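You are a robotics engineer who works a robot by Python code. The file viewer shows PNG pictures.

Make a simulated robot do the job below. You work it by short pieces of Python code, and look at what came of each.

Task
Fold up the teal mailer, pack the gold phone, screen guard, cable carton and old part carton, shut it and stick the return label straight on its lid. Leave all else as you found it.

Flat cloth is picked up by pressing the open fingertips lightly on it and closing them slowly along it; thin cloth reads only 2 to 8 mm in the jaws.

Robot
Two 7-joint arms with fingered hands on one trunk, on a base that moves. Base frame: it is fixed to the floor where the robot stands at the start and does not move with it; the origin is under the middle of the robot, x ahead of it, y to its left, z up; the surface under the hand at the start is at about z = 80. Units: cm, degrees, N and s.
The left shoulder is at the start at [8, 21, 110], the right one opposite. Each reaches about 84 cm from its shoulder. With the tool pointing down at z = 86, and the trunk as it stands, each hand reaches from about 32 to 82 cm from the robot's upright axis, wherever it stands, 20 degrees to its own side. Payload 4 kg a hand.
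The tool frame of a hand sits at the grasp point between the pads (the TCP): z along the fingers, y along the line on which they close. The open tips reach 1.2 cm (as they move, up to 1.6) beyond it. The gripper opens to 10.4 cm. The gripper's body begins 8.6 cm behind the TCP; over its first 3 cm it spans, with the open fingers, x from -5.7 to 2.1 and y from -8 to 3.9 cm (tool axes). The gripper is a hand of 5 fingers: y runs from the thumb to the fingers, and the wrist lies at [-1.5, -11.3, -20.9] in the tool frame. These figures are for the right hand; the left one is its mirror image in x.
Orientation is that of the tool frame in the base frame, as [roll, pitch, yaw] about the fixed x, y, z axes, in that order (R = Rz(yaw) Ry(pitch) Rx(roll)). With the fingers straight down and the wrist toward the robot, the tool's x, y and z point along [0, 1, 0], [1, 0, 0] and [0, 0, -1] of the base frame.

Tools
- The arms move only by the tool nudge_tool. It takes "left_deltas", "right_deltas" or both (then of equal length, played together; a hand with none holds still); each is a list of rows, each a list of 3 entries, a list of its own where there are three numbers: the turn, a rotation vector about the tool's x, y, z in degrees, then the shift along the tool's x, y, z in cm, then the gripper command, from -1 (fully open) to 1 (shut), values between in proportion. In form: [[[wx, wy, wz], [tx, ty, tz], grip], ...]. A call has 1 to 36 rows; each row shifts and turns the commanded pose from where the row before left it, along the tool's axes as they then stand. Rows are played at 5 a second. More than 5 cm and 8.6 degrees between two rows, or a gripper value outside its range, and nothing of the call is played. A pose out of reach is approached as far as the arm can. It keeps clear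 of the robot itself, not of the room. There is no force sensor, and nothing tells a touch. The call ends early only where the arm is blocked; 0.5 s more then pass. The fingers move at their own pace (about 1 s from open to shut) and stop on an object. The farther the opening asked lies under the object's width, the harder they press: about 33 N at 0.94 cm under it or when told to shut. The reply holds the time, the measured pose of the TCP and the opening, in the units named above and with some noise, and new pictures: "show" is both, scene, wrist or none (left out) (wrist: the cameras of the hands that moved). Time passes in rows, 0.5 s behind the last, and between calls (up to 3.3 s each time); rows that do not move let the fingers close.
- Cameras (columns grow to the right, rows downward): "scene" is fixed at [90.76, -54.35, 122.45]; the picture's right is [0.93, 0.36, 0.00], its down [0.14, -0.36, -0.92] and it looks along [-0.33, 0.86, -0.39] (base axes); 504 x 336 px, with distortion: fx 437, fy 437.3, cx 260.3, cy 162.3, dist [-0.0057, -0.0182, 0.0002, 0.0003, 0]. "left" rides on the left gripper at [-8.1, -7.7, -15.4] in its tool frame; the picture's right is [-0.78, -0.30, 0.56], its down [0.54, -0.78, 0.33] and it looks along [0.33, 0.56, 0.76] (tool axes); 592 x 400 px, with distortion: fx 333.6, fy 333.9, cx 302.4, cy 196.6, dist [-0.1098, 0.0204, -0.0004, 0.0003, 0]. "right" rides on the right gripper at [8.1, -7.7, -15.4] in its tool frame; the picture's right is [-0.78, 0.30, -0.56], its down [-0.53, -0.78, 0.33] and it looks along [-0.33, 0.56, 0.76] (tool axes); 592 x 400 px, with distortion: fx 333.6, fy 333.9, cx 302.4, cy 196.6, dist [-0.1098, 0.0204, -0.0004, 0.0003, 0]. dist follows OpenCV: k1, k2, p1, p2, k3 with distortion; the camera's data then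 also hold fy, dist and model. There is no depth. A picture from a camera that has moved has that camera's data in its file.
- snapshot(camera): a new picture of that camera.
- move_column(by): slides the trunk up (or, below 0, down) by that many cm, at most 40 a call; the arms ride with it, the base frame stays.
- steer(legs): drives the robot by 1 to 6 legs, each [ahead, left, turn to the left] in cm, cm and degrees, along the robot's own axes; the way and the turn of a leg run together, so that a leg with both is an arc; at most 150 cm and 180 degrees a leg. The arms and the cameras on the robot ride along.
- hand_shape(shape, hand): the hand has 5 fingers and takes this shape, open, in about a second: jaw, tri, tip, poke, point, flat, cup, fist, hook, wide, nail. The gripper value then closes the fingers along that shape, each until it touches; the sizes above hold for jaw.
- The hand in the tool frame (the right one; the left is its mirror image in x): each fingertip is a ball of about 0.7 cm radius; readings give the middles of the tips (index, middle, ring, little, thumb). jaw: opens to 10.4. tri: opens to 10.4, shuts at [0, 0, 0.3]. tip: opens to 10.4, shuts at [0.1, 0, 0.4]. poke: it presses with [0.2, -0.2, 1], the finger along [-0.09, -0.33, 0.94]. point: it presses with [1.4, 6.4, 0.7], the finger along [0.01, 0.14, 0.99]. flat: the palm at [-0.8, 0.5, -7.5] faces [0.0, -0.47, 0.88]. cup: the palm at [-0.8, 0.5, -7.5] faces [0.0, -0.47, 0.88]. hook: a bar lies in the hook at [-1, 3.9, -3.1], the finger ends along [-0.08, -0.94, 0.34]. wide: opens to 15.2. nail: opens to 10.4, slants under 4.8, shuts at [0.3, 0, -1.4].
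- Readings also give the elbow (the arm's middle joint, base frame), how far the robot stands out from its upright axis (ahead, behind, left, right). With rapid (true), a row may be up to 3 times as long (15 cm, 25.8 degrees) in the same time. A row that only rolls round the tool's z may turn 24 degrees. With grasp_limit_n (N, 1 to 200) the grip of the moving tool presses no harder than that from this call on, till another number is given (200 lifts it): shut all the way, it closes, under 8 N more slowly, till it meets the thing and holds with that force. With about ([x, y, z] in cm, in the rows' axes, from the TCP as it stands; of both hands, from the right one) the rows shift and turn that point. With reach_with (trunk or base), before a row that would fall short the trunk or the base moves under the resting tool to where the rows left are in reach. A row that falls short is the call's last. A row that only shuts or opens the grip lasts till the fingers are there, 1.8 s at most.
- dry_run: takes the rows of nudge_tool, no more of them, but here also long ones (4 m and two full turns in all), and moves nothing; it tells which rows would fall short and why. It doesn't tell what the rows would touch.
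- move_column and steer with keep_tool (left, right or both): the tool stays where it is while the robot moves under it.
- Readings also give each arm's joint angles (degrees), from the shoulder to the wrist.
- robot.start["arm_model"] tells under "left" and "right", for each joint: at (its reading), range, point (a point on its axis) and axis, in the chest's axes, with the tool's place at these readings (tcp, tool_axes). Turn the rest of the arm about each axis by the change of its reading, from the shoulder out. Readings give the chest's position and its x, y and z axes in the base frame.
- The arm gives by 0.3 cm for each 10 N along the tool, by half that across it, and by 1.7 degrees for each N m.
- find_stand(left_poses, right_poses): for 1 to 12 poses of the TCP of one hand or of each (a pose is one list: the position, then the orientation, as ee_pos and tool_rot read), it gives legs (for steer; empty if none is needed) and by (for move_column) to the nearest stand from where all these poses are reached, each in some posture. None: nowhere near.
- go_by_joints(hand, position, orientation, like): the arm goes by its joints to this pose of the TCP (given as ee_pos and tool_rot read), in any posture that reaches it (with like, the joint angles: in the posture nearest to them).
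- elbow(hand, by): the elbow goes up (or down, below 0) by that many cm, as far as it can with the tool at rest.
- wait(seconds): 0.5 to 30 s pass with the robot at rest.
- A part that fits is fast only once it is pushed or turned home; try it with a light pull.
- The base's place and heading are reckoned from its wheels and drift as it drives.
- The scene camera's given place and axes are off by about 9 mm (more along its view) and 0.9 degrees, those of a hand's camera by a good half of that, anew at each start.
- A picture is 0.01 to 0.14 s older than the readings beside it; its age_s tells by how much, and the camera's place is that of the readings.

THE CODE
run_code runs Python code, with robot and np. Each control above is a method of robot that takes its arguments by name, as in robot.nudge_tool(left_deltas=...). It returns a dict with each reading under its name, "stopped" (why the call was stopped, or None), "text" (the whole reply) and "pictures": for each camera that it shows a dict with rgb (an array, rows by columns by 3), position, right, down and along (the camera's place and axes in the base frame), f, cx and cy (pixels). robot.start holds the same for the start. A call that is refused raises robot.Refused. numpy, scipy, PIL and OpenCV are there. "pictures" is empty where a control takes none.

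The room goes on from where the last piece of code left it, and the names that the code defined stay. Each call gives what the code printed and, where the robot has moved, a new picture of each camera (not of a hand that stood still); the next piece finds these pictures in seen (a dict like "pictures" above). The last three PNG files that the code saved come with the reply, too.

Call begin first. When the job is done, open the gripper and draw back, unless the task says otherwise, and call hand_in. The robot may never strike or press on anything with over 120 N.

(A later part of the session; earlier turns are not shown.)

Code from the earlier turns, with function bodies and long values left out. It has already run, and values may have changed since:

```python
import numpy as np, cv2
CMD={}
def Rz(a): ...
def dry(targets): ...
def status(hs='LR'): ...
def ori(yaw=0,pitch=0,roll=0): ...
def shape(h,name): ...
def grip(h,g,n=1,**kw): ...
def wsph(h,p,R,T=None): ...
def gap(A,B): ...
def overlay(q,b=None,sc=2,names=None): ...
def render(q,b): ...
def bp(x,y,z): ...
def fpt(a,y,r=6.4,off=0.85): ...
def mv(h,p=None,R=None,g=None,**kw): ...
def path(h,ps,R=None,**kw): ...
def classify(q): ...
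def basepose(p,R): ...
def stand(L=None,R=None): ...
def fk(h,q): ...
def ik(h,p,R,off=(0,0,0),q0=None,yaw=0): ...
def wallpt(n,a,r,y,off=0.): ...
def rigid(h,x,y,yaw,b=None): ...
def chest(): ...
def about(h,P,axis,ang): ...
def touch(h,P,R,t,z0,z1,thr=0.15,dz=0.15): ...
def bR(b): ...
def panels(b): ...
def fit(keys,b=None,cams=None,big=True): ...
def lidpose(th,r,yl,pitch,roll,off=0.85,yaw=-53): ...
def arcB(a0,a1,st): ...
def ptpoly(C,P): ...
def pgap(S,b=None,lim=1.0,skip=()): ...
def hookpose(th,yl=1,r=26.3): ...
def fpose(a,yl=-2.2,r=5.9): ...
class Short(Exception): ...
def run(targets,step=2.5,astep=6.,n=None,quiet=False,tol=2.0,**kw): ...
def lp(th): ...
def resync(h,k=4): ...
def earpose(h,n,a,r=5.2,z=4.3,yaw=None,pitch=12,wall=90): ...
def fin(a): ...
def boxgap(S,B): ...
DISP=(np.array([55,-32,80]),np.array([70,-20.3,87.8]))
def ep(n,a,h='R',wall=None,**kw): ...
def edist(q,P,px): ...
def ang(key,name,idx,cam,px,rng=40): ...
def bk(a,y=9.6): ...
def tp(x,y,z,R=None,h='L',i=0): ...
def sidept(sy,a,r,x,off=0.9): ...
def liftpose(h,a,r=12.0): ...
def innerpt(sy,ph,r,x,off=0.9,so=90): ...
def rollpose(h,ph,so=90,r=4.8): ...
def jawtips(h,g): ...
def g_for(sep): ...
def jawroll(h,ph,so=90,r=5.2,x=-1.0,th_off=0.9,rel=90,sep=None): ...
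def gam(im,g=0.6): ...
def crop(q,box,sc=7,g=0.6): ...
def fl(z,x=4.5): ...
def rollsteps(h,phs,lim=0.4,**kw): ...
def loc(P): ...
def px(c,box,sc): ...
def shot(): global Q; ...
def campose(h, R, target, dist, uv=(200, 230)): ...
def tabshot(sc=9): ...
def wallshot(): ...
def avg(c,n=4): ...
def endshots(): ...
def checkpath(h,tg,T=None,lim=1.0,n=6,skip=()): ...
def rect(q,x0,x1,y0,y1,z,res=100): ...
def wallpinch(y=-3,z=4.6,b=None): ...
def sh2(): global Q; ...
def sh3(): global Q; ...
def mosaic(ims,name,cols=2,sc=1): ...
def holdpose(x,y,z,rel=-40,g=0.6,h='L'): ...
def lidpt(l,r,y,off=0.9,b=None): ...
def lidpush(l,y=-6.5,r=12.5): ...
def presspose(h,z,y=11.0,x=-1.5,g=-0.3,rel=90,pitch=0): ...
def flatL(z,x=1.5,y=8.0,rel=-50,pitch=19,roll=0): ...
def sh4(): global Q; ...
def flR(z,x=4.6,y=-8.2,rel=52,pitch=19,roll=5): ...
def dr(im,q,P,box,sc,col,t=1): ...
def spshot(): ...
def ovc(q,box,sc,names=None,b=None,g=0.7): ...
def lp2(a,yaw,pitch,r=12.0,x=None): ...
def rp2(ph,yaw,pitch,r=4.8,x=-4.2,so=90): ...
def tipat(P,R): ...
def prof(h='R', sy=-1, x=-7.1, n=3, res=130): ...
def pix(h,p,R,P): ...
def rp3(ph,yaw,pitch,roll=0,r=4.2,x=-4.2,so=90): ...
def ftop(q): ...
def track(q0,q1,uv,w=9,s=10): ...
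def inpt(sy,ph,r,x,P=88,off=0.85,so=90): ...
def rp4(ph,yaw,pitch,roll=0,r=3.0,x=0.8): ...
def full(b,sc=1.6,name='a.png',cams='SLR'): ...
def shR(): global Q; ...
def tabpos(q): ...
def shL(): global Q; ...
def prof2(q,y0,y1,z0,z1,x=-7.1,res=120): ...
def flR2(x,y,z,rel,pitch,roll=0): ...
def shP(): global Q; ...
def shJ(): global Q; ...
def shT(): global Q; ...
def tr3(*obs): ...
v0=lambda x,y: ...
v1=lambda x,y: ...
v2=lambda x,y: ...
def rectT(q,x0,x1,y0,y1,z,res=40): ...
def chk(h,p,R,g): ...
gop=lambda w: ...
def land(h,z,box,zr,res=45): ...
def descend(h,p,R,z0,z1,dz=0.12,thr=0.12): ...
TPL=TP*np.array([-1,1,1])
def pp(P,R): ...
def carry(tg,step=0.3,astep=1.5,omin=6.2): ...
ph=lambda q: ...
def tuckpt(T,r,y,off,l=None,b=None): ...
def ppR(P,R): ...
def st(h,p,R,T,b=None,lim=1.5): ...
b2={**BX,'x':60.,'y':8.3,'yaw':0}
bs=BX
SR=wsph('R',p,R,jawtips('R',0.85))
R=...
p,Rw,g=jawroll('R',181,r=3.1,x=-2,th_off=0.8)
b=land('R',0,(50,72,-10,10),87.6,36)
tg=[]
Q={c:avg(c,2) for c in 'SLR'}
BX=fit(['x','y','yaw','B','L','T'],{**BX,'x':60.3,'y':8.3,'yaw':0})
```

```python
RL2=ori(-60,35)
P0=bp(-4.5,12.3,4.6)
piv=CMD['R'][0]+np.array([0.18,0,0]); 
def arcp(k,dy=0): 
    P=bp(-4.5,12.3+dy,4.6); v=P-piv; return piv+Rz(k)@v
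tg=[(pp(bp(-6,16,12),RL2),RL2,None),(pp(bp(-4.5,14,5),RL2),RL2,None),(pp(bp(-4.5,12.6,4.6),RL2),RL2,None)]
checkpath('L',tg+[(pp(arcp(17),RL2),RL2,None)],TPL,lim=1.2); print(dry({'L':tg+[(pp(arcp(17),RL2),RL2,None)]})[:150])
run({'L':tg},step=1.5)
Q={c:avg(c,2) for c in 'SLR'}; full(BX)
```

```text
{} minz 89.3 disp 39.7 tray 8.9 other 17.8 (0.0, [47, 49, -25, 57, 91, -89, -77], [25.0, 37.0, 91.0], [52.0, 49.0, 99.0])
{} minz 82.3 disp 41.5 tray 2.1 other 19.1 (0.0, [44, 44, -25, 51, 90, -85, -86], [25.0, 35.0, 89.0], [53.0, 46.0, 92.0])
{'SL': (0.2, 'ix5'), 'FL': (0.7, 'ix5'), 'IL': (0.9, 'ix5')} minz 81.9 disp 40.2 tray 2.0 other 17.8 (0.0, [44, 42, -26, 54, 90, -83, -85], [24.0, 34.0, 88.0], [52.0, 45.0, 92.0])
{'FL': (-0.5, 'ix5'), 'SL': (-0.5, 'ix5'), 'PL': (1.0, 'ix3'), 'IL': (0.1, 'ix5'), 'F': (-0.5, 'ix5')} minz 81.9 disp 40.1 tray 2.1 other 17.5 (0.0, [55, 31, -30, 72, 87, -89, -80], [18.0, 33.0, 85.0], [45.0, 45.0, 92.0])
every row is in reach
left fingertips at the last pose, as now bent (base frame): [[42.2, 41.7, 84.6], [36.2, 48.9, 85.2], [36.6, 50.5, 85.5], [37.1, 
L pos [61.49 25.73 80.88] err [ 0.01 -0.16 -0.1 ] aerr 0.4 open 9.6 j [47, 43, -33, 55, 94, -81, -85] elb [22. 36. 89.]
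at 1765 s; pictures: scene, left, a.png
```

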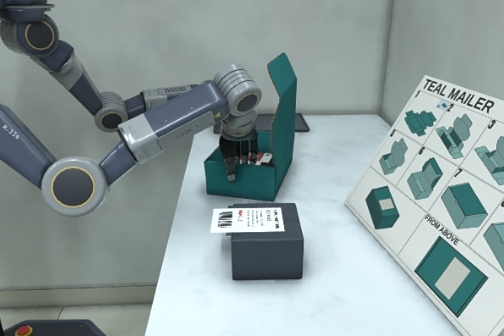

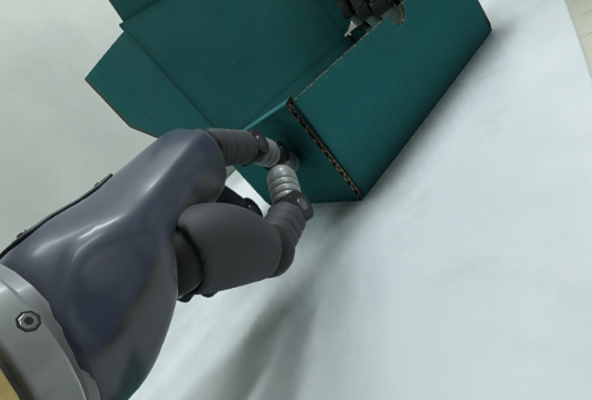

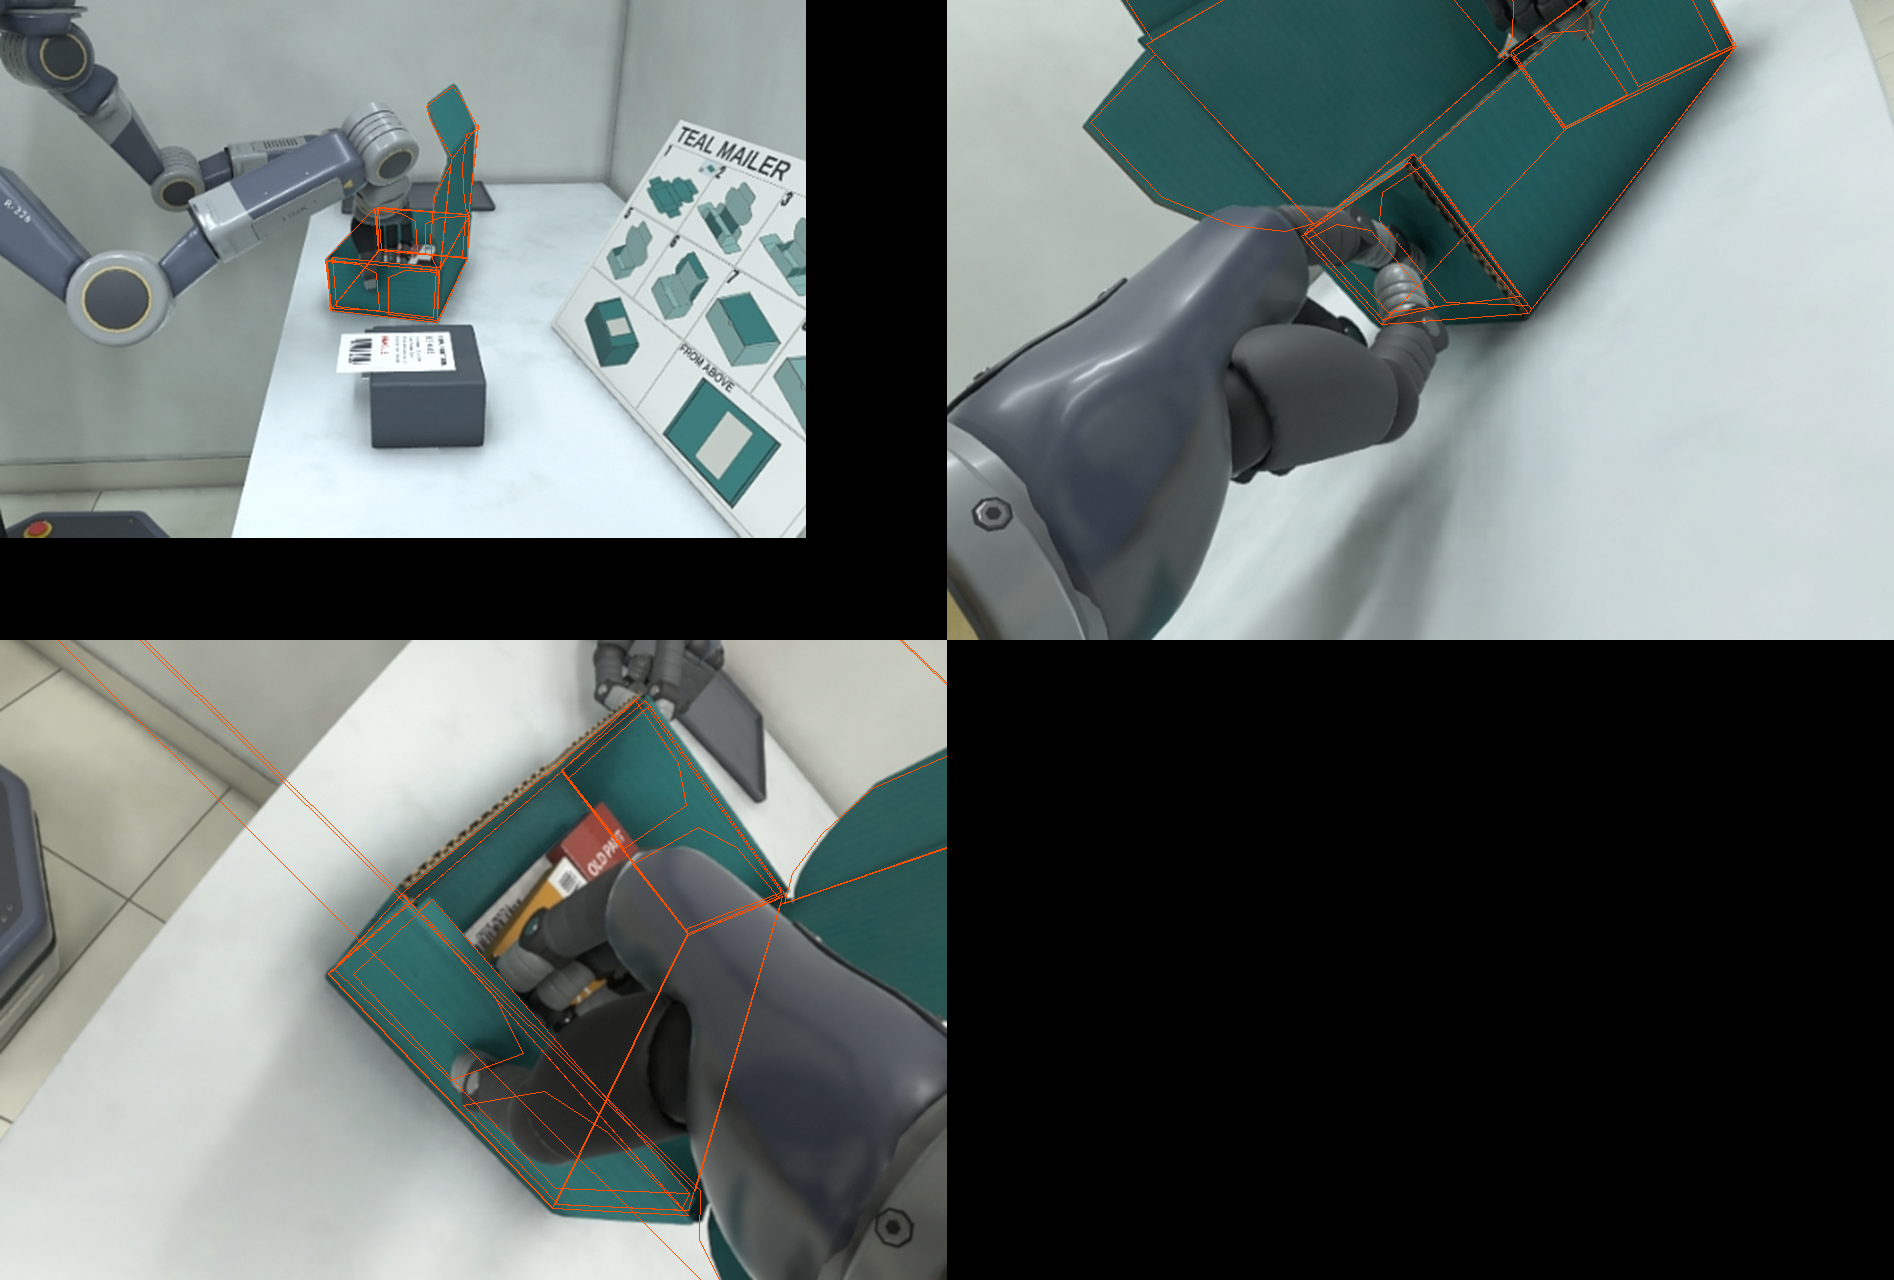

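```python
tg=[(pp(arcp(0,-0.35),RL2),RL2,None)]+[(pp(arcp(k,-0.4),Rz(k*0.5)@RL2),Rz(k*0.5)@RL2,None) for k in (4,8)]
run({'L':tg},step=0.4)
Q={c:avg(c,2) for c in 'SLR'}
b=fit(['x','y','yaw'],{**BX,'x':61.9,'y':7.7,'yaw':-9}); full(b)
```

```text
L pos [57.57 25.58 80.89] err [-0.08  0.13 -0.09] aerr 0.5 open 9.6 j [54, 33, -34, 70, 89, -80, -79] elb [17. 34. 86.]
fit 5944 {'x': 62.1, 'y': 7.3, 'yaw': -7.8}
at 1767 s; pictures: scene, left, a.png
```

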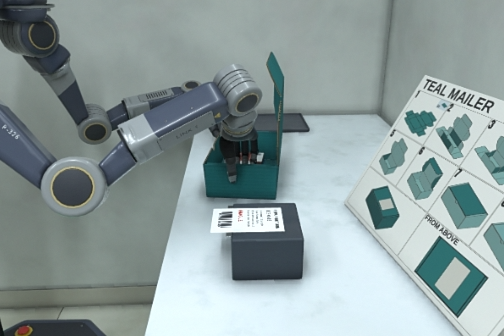

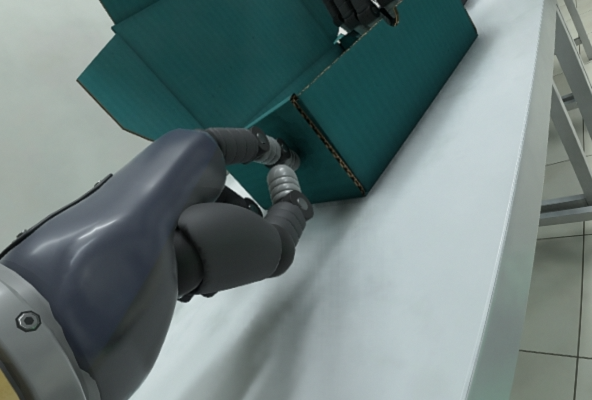

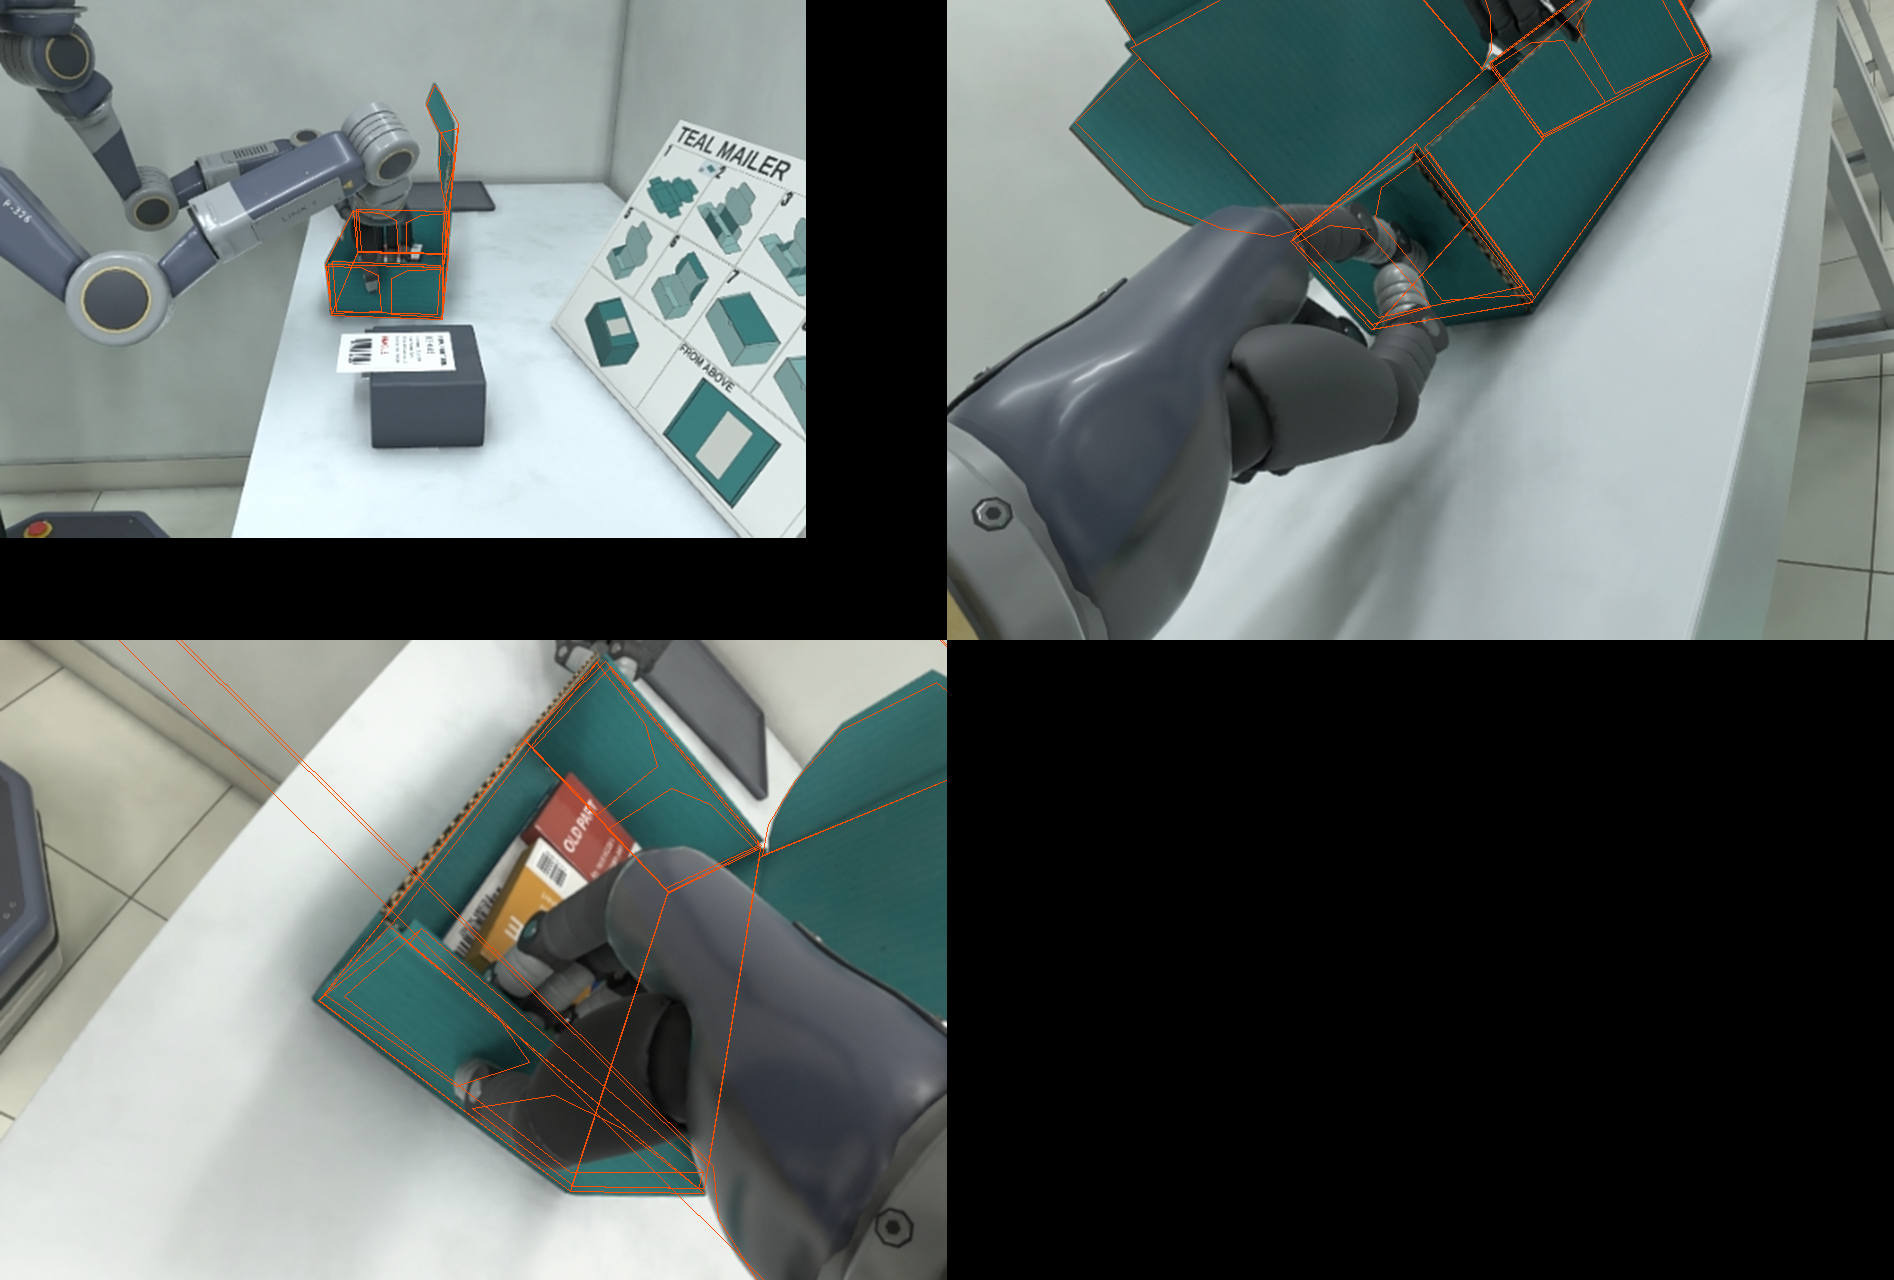

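```python
tg=[(pp(arcp(k,-0.4),Rz(k*0.5)@RL2),Rz(k*0.5)@RL2,None) for k in (12,16)]
run({'L':tg},step=0.4,quiet=True)
pl,Rl=CMD['L']
run({'L':[(pl+[0,2,0],Rl,None),(pl+[-2,5,10],Rl,None)]},step=1.5,quiet=True)
RL=ori(-20,62)
mv('L',pp((60,14,110),RL),RL,quiet=True)
Q={c:avg(c,2) for c in 'SLR'}
BX=fit(['x','y','yaw','B','L','T'],{**BX,'x':60.5,'y':7.5,'yaw':0}); full(BX)
E=tuckpt(BX['T'],6.9,-1.5,0); print(np.round(E,2))
```

```text
fit 8356 {'x': 60.6, 'y': 8.1, 'yaw': -0.8, 'B': 90.3, 'L': -3.2, 'T': 36.3}
[ 65.     6.5  107.75]
at 1775 s; pictures: scene, left, a.png
```

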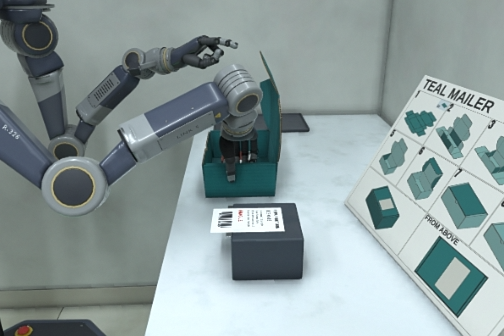

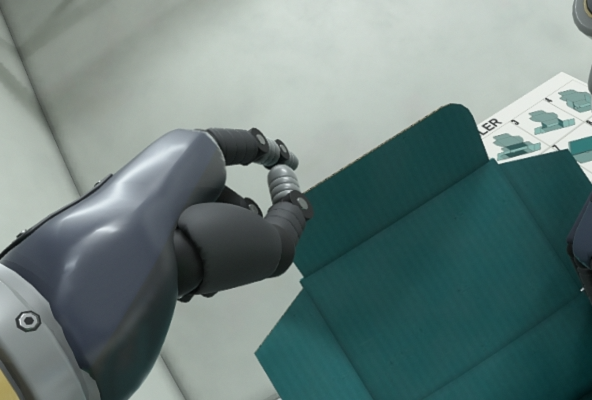

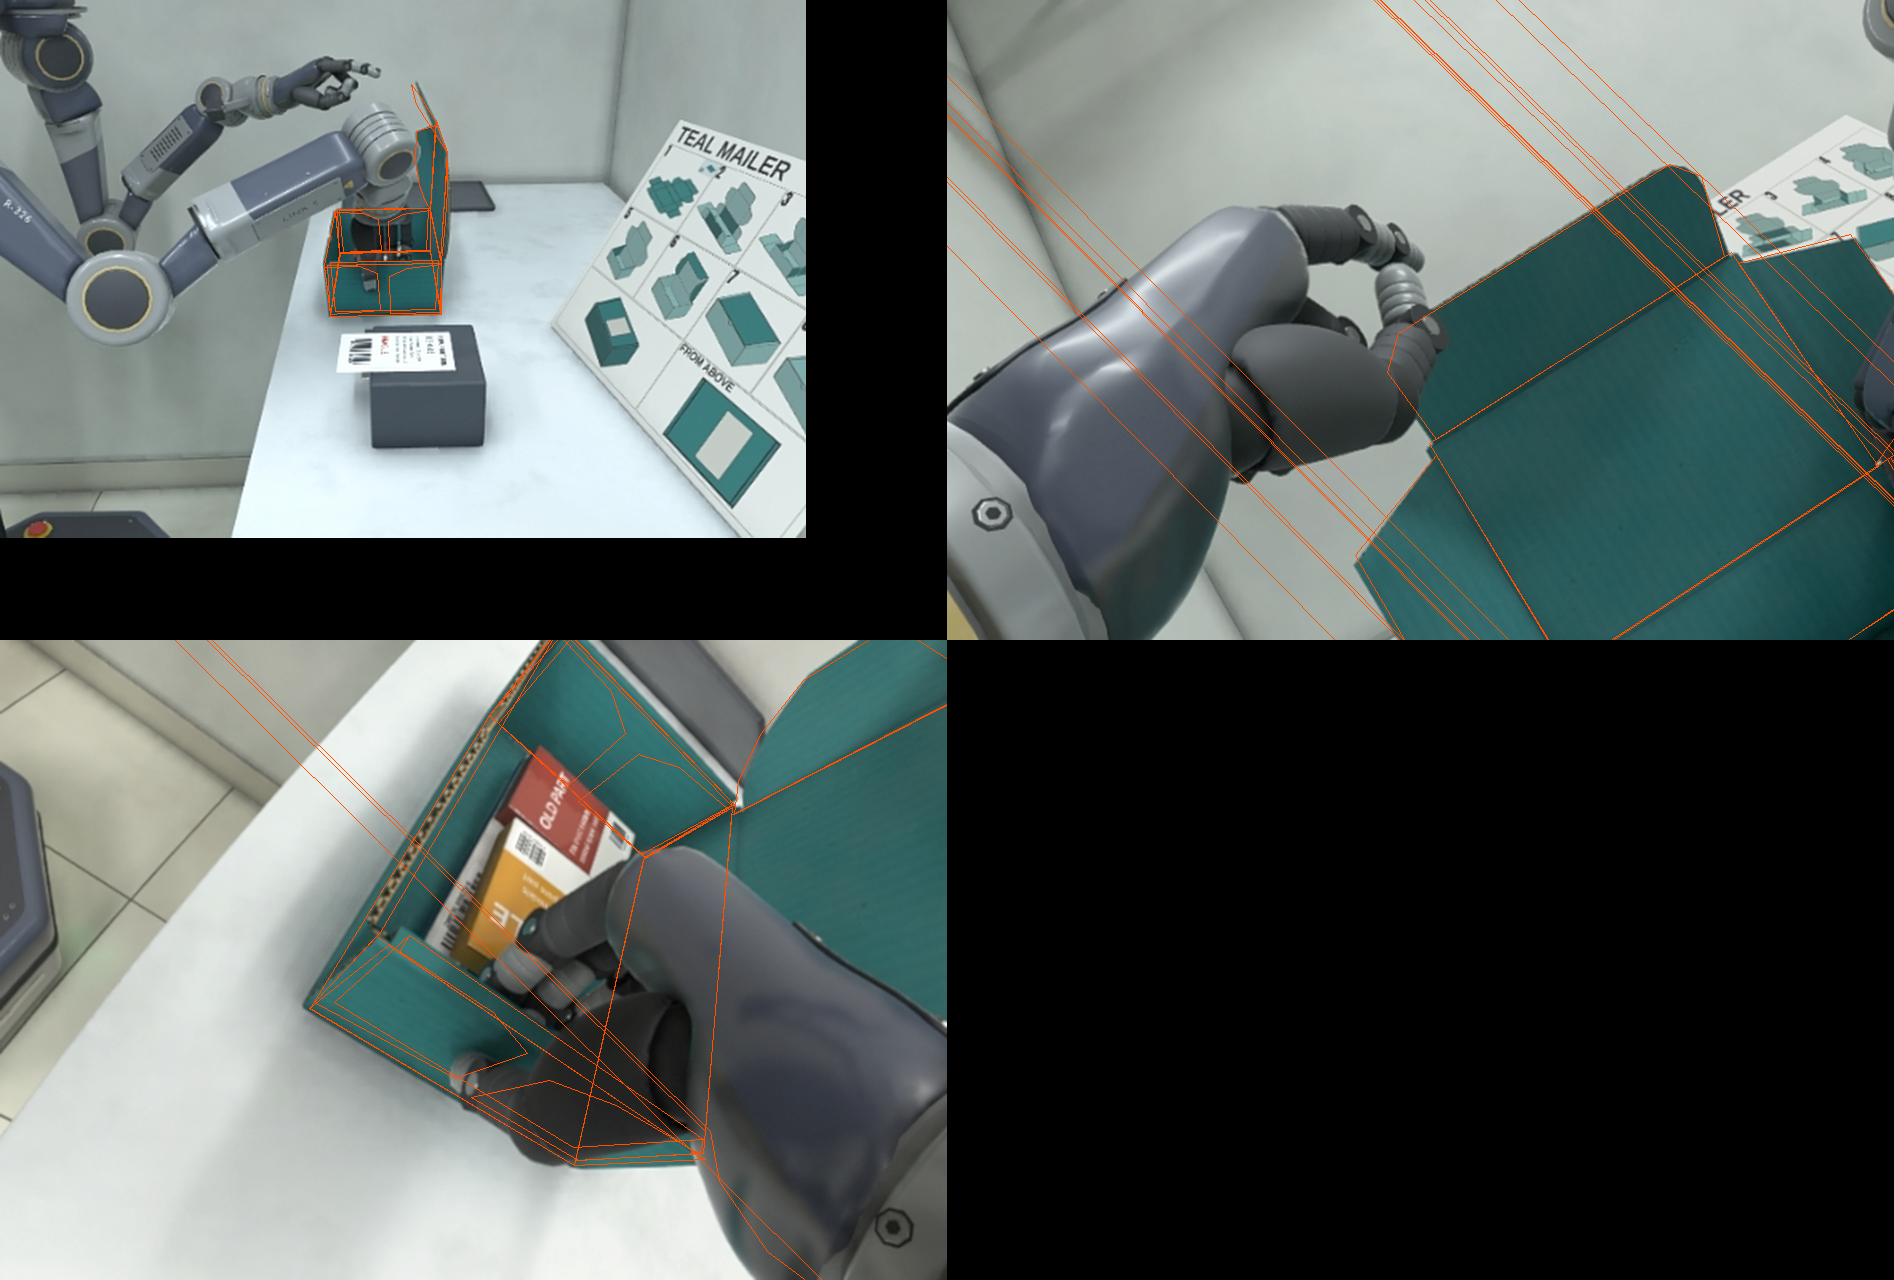

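```python
SR=wsph('R',*CMD['R'])
def edgepose(T,l,R,y=-1.5,over=1.4,lift=0):
    E=tuckpt(T,6.9,y,0,l=l); d=R@np.array([0,0.14,0.99]); n=R@np.array([0,0.99,-0.14])
    return (pp(E+d*over+n*(0.85+lift),R),R,None)
for yw,pt in [(-25,74),(-30,76),(-10,74)]:
    R=ori(yw,pt)
    for T,l in ((36,-3),(65,0),(100,2)):
        p=edgepose(T,l,R)[0]; print(yw,pt,T,st('L',p,R,TPL,{**BX,'T':T,'L':l},lim=2),round(gap(wsph('L',p,R,TPL),SR)[0],1))
```

```text
-25 74 36 ({'T': (-0.0, 'ix4')}, (0.01, [20, 20, -28, 97, 91, -13, -75]), 'minz 92.5') 9.5
-25 74 65 ({'T': (-0.0, 'ix4')}, (0.01, [19, 11, -25, 100, 103, -16, -91]), 'minz 89.6') 7.8
-25 74 100 ({'T': (-0.5, 'ix5')}, (0.01, [19, 6, -23, 97, 123, -21, -114]), 'minz 85.2') 6.5
-30 76 36 ({'T': (-0.0, 'ix4')}, (0.01, [13, 21, -16, 93, 104, -23, -88]), 'minz 91.6') 9.5
-30 76 65 ({'T': (-0.0, 'ix4')}, (0.01, [17, 13, -19, 96, 111, -24, -97]), 'minz 88.8') 7.9
-30 76 100 ({'T': (-0.5, 'ix5')}, (0.01, [18, 8, -21, 93, 124, -29, -113]), 'minz 84.4') 6.6
-10 74 36 ({'T': (-0.0, 'ix4')}, (0.01, [-29, 16, 20, 101, 15, -4, -20]), 'minz 92.5') 8.7
-10 74 65 ({'T': (-0.0, 'ix4')}, (0.02, [19, 9, -37, 104, 87, 9, -85]), 'minz 89.6') 7.0
-10 74 100 ({'T': (-0.6, 'ix5')}, (0.0, [29, 3, -45, 100, 38, 12, -38]), 'minz 85.2') 5.6
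at 1775 s; pictures: none, as the robot has not moved
```

```python
RL=ori(-25,74)
run({'L':[edgepose(36,-3,RL,lift=2.0),edgepose(36,-3,RL,lift=0.4)]},step=1.5,astep=4)
a=avg('S',2)
run({'L':[edgepose(T,l,RL) for T,l in((40,-3),(48,-2),(55,-1),(62,0))]},step=0.4)
Q={c:avg(c,2) for c in 'SLR'}
b=fit(['x','y','yaw','B','L','T'],{**BX,'T':62,'L':0}); full(b)
```

```text
L pos [ 65.18   7.81 102.49] err [-0.23 -0.06 -0.07] aerr 0.5 open 0.0 j [44, 31, -64, 98, 65, 3, -36] elb [19. 32. 86.]
L pos [62.1   7.73 99.93] err [-0.18 -0.2   0.31] aerr 0.8 open 9.58 j [58, 30, -81, 101, 59, 10, -31] elb [15. 35. 86.]
fit 6478 {'x': 60.9, 'y': 8.0, 'yaw': -1.1, 'B': 89.7, 'L': 0.9, 'T': 65.7}
at 1781 s; pictures: scene, left, a.png
```

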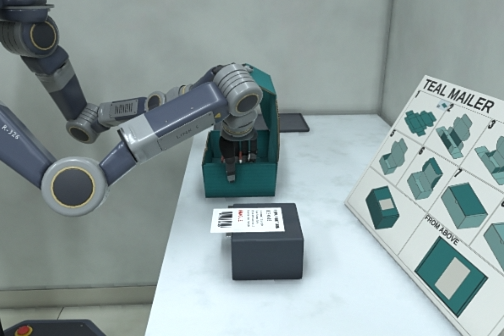

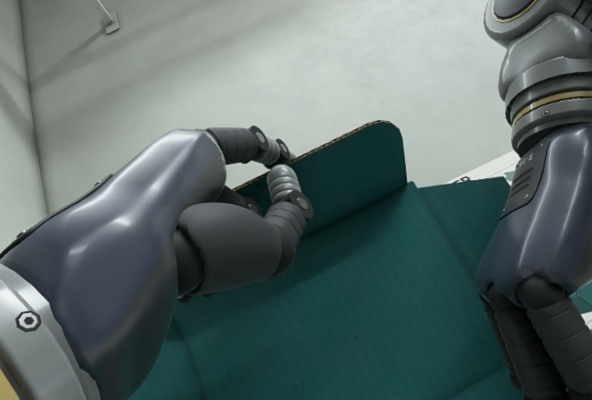

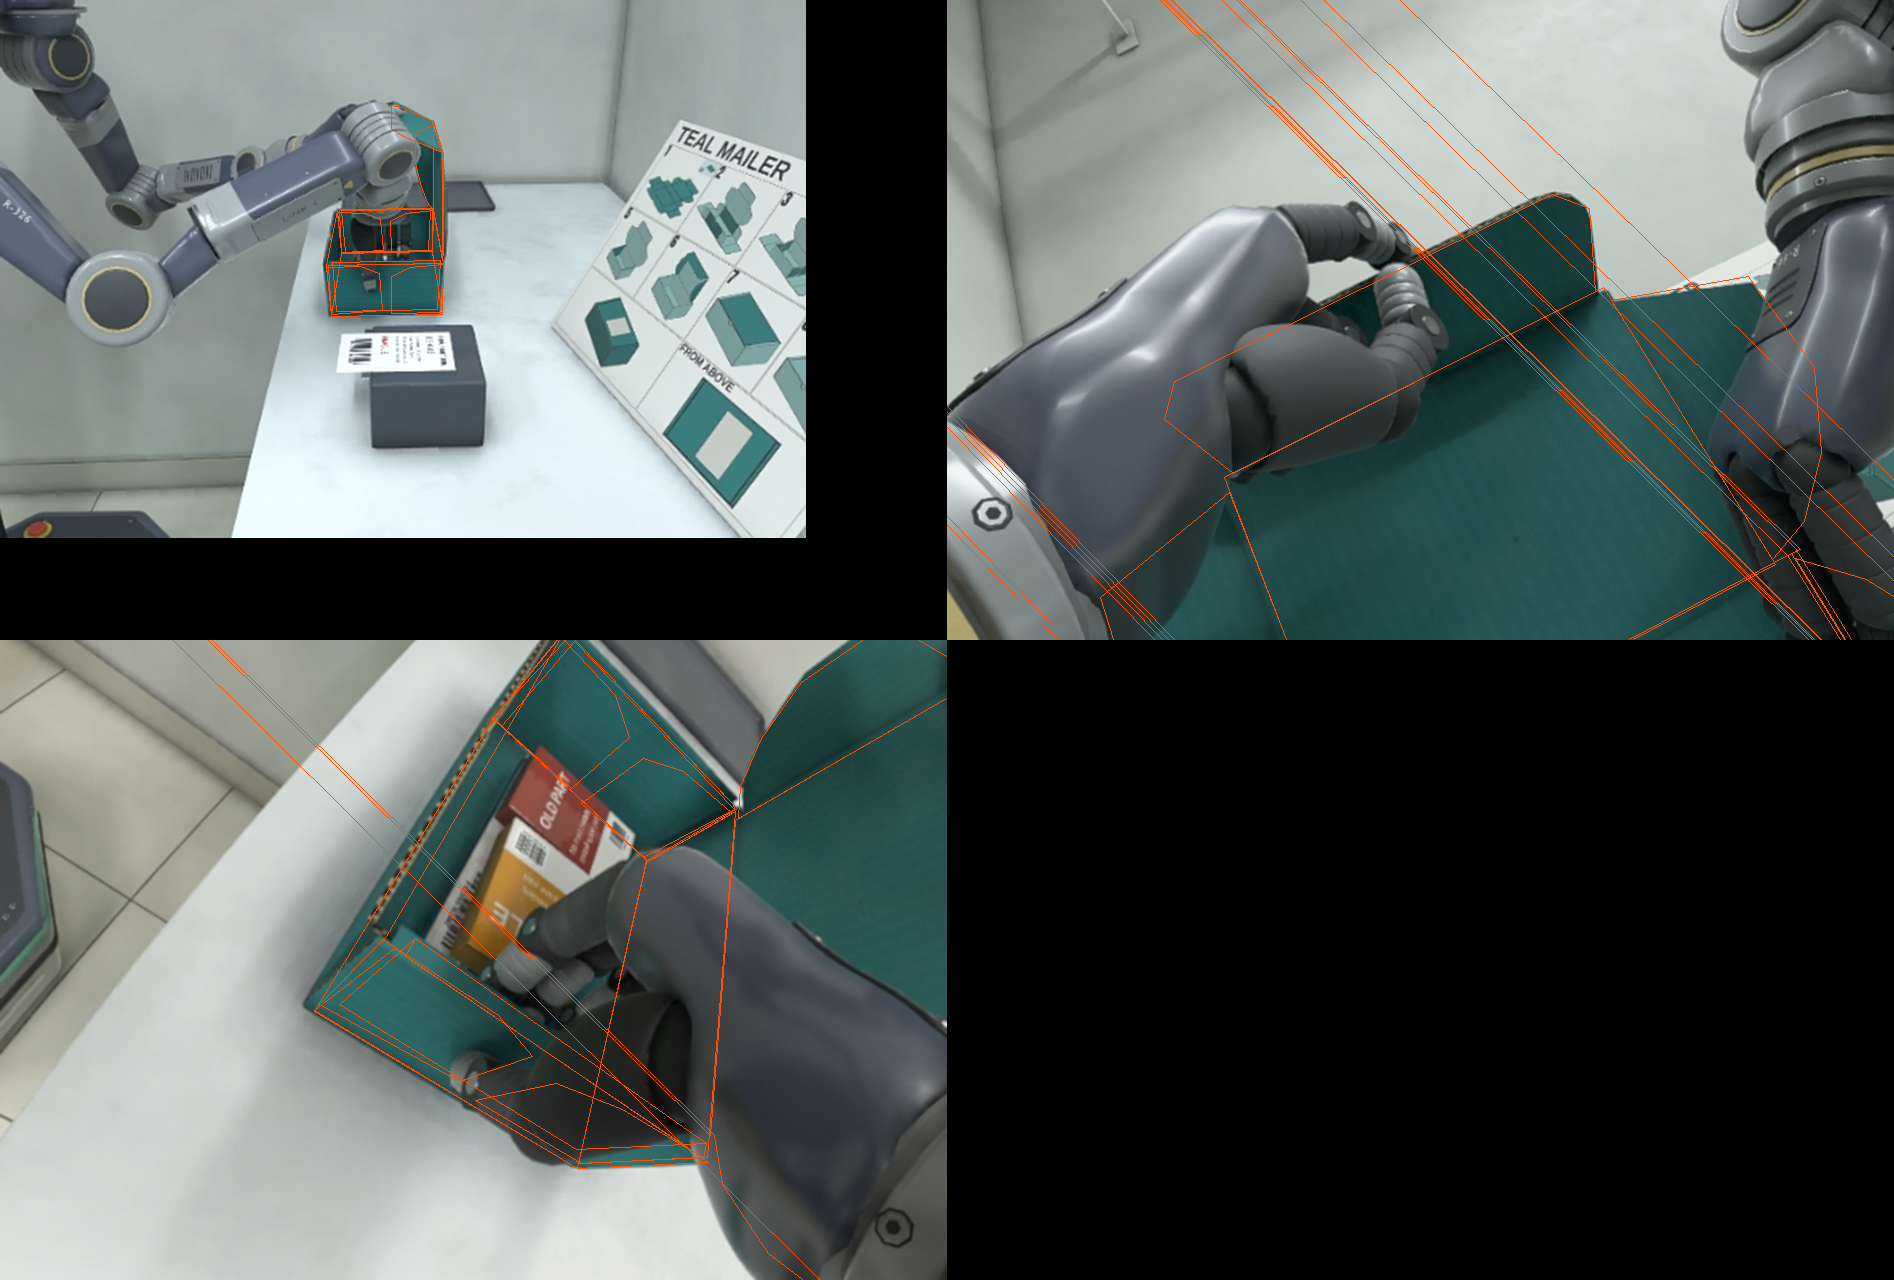

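```python
tg=[edgepose(T,l,ori(-25,pt),lift=lf) for T,l,pt,lf in((70,1,73,0),(78,1,71,0.1),(86,2,69,0.25),(92,2,67,0.45))]
checkpath('L',tg,TPL,lim=-5)
run({'L':tg},step=0.4,astep=2)
Q={c:avg(c,2) for c in 'SLR'}
b=fit(['B','L','T'],{**BX,'T':95,'L':2}); full(b)
```

```text
{} minz 89.3 disp 28.7 tray 21.7 other 7.6 (0.0, [60, 29, -82, 102, 59, 8, -31], [16.0, 34.0, 85.0], [41.0, 19.0, 94.0])
{} minz 89.3 disp 28.9 tray 21.8 other 7.4 (0.0, [62, 26, -82, 103, 59, 5, -32], [15.0, 33.0, 85.0], [40.0, 19.0, 94.0])
{} minz 89.2 disp 29.0 tray 21.9 other 7.3 (0.0, [64, 24, -83, 104, 58, 1, -33], [15.0, 33.0, 84.0], [40.0, 19.0, 94.0])
{} minz 89.3 disp 29.0 tray 22.0 other 7.2 (0.0, [64, 22, -80, 105, 56, -3, -32], [14.0, 31.0, 84.0], [40.0, 20.0, 94.0])
L pos [60.28  8.17 96.54] err [-0.21 -0.02  0.16] aerr 0.7 open 0.02 j [66, 22, -83, 105, 57, -1, -34] elb [12. 32. 84.]
fit 6994 {'B': 87.1, 'L': 6.4, 'T': 92.1}
at 1784 s; pictures: scene, left, a.png
```

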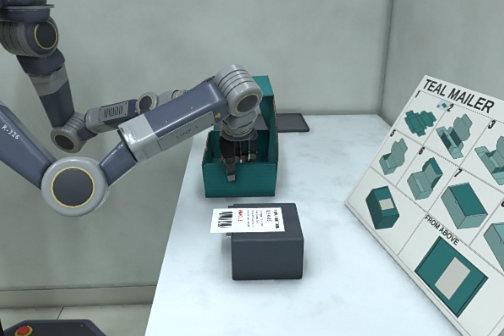

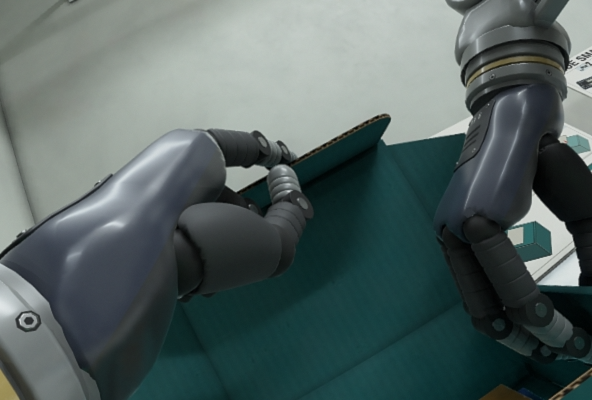

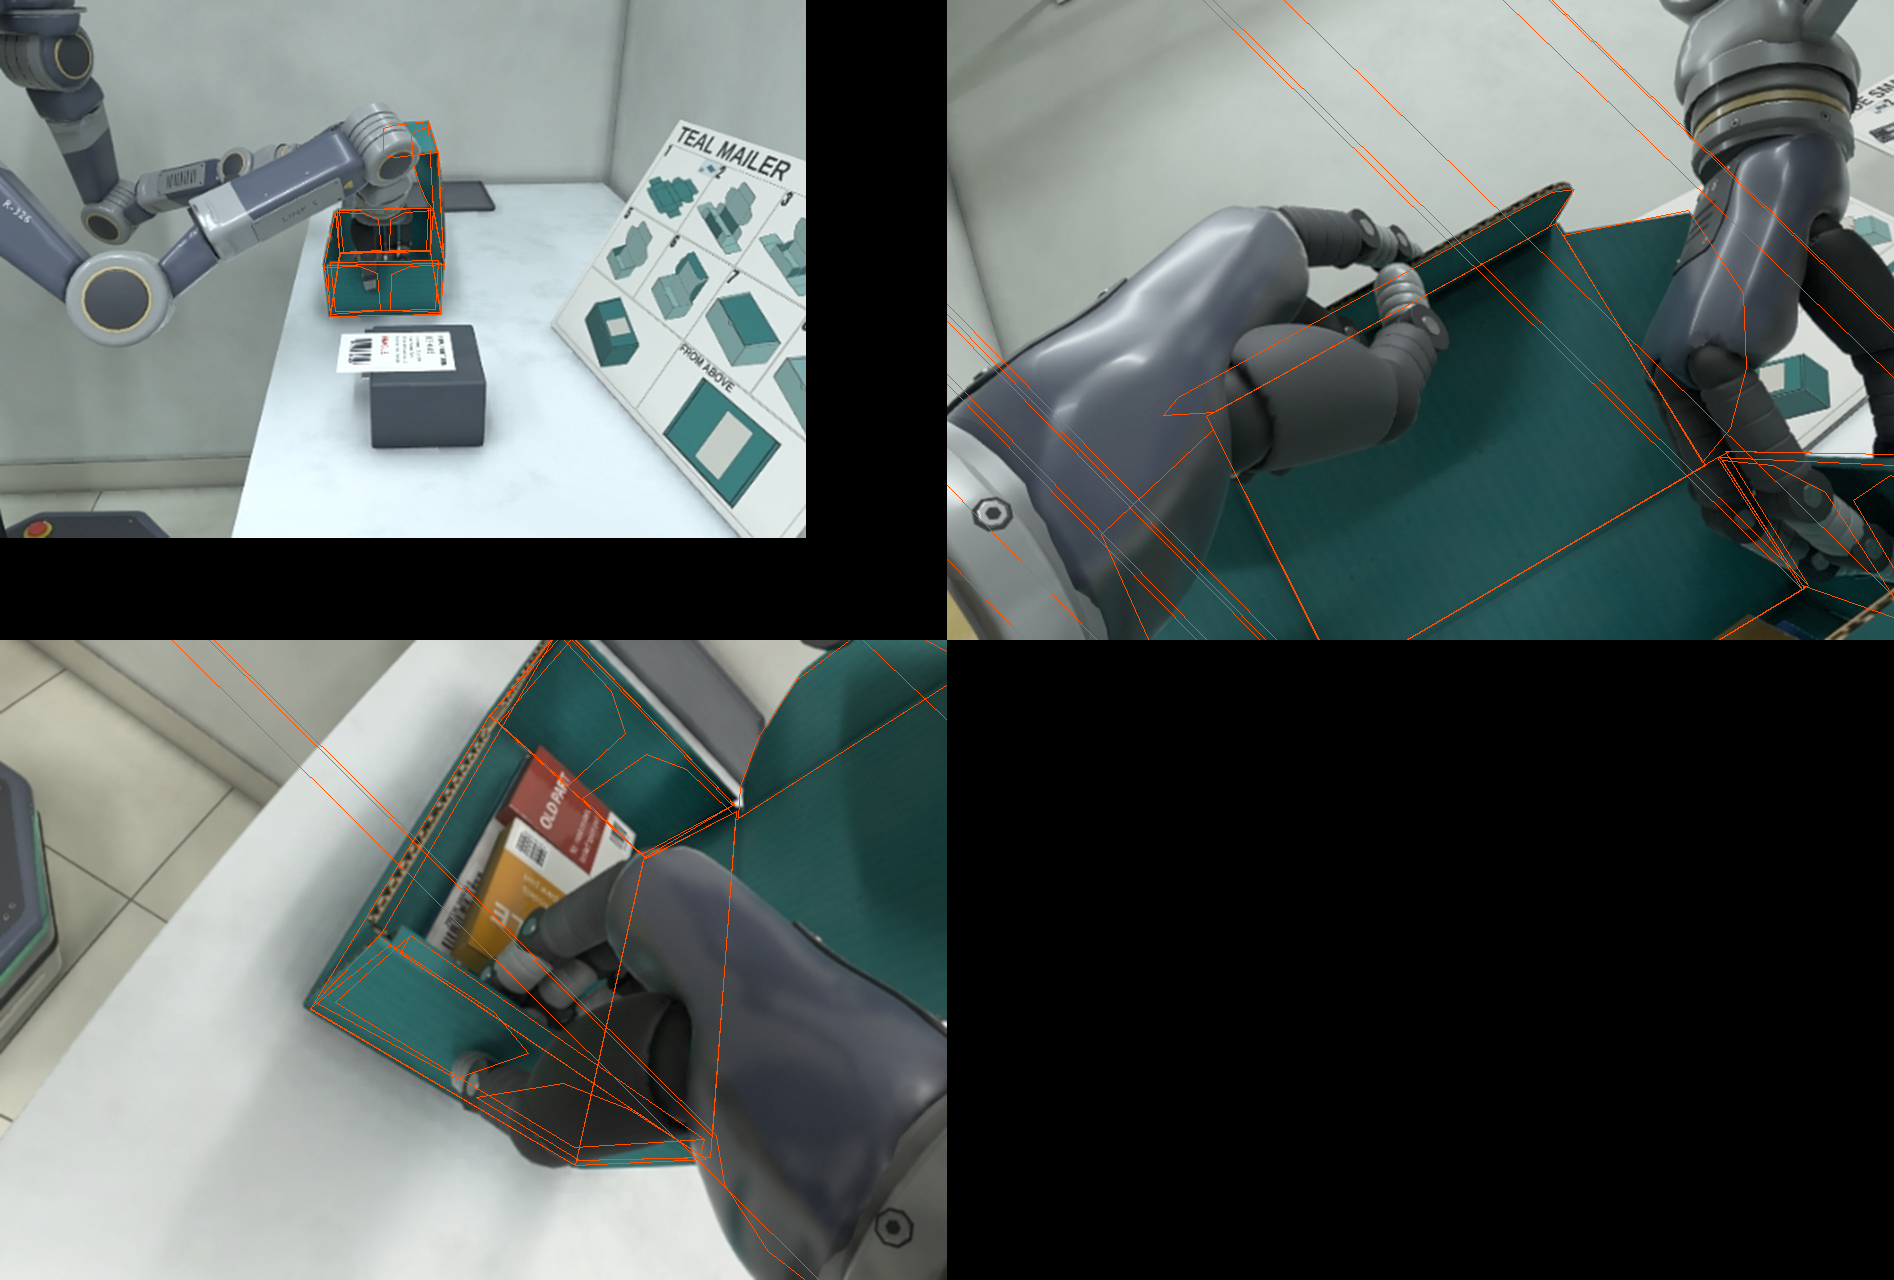

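```python
pl,Rl=CMD['L']
mv('L',pl+[0.1,0,-0.95],Rl,step=0.3,quiet=True)
Q={c:avg(c,2) for c in 'SLR'}
b=fit(['B','L','T'],{**b,'T':100},big=False)
run({'L':[(pl+[0.2,0,2.0],Rl,None),(pl+[0.3,0,4.5],Rl,None),(pl+[-6,4,6],ori(-25,55),None)]},step=0.7,quiet=True)
grip('R',gop(2.8),n=4)
pr,Rr=CMD['R']
run({'R':[(pr+[0,0,5.5],Rr,None),(pr+[-3,-5,9],Rr,None),(np.array([54,-14,100]),ori(50,10),None)]},step=1.2,quiet=True)
Q={c:avg(c,2) for c in 'SLR'}
BX=fit(['x','y','yaw','B','L','T','DL','DR'],{**b,'T':82,'L':0}); full(BX)
```

```text
fit 7281 {'B': 87.0, 'L': 7.0, 'T': 100.4}
fit 11407 {'x': 60.6, 'y': 8.2, 'yaw': -0.6, 'B': 87.7, 'L': 2.9, 'T': 68.0, 'DL': 21.6, 'DR': 7.1}
at 1795 s; pictures: scene, right, left, a.png
```

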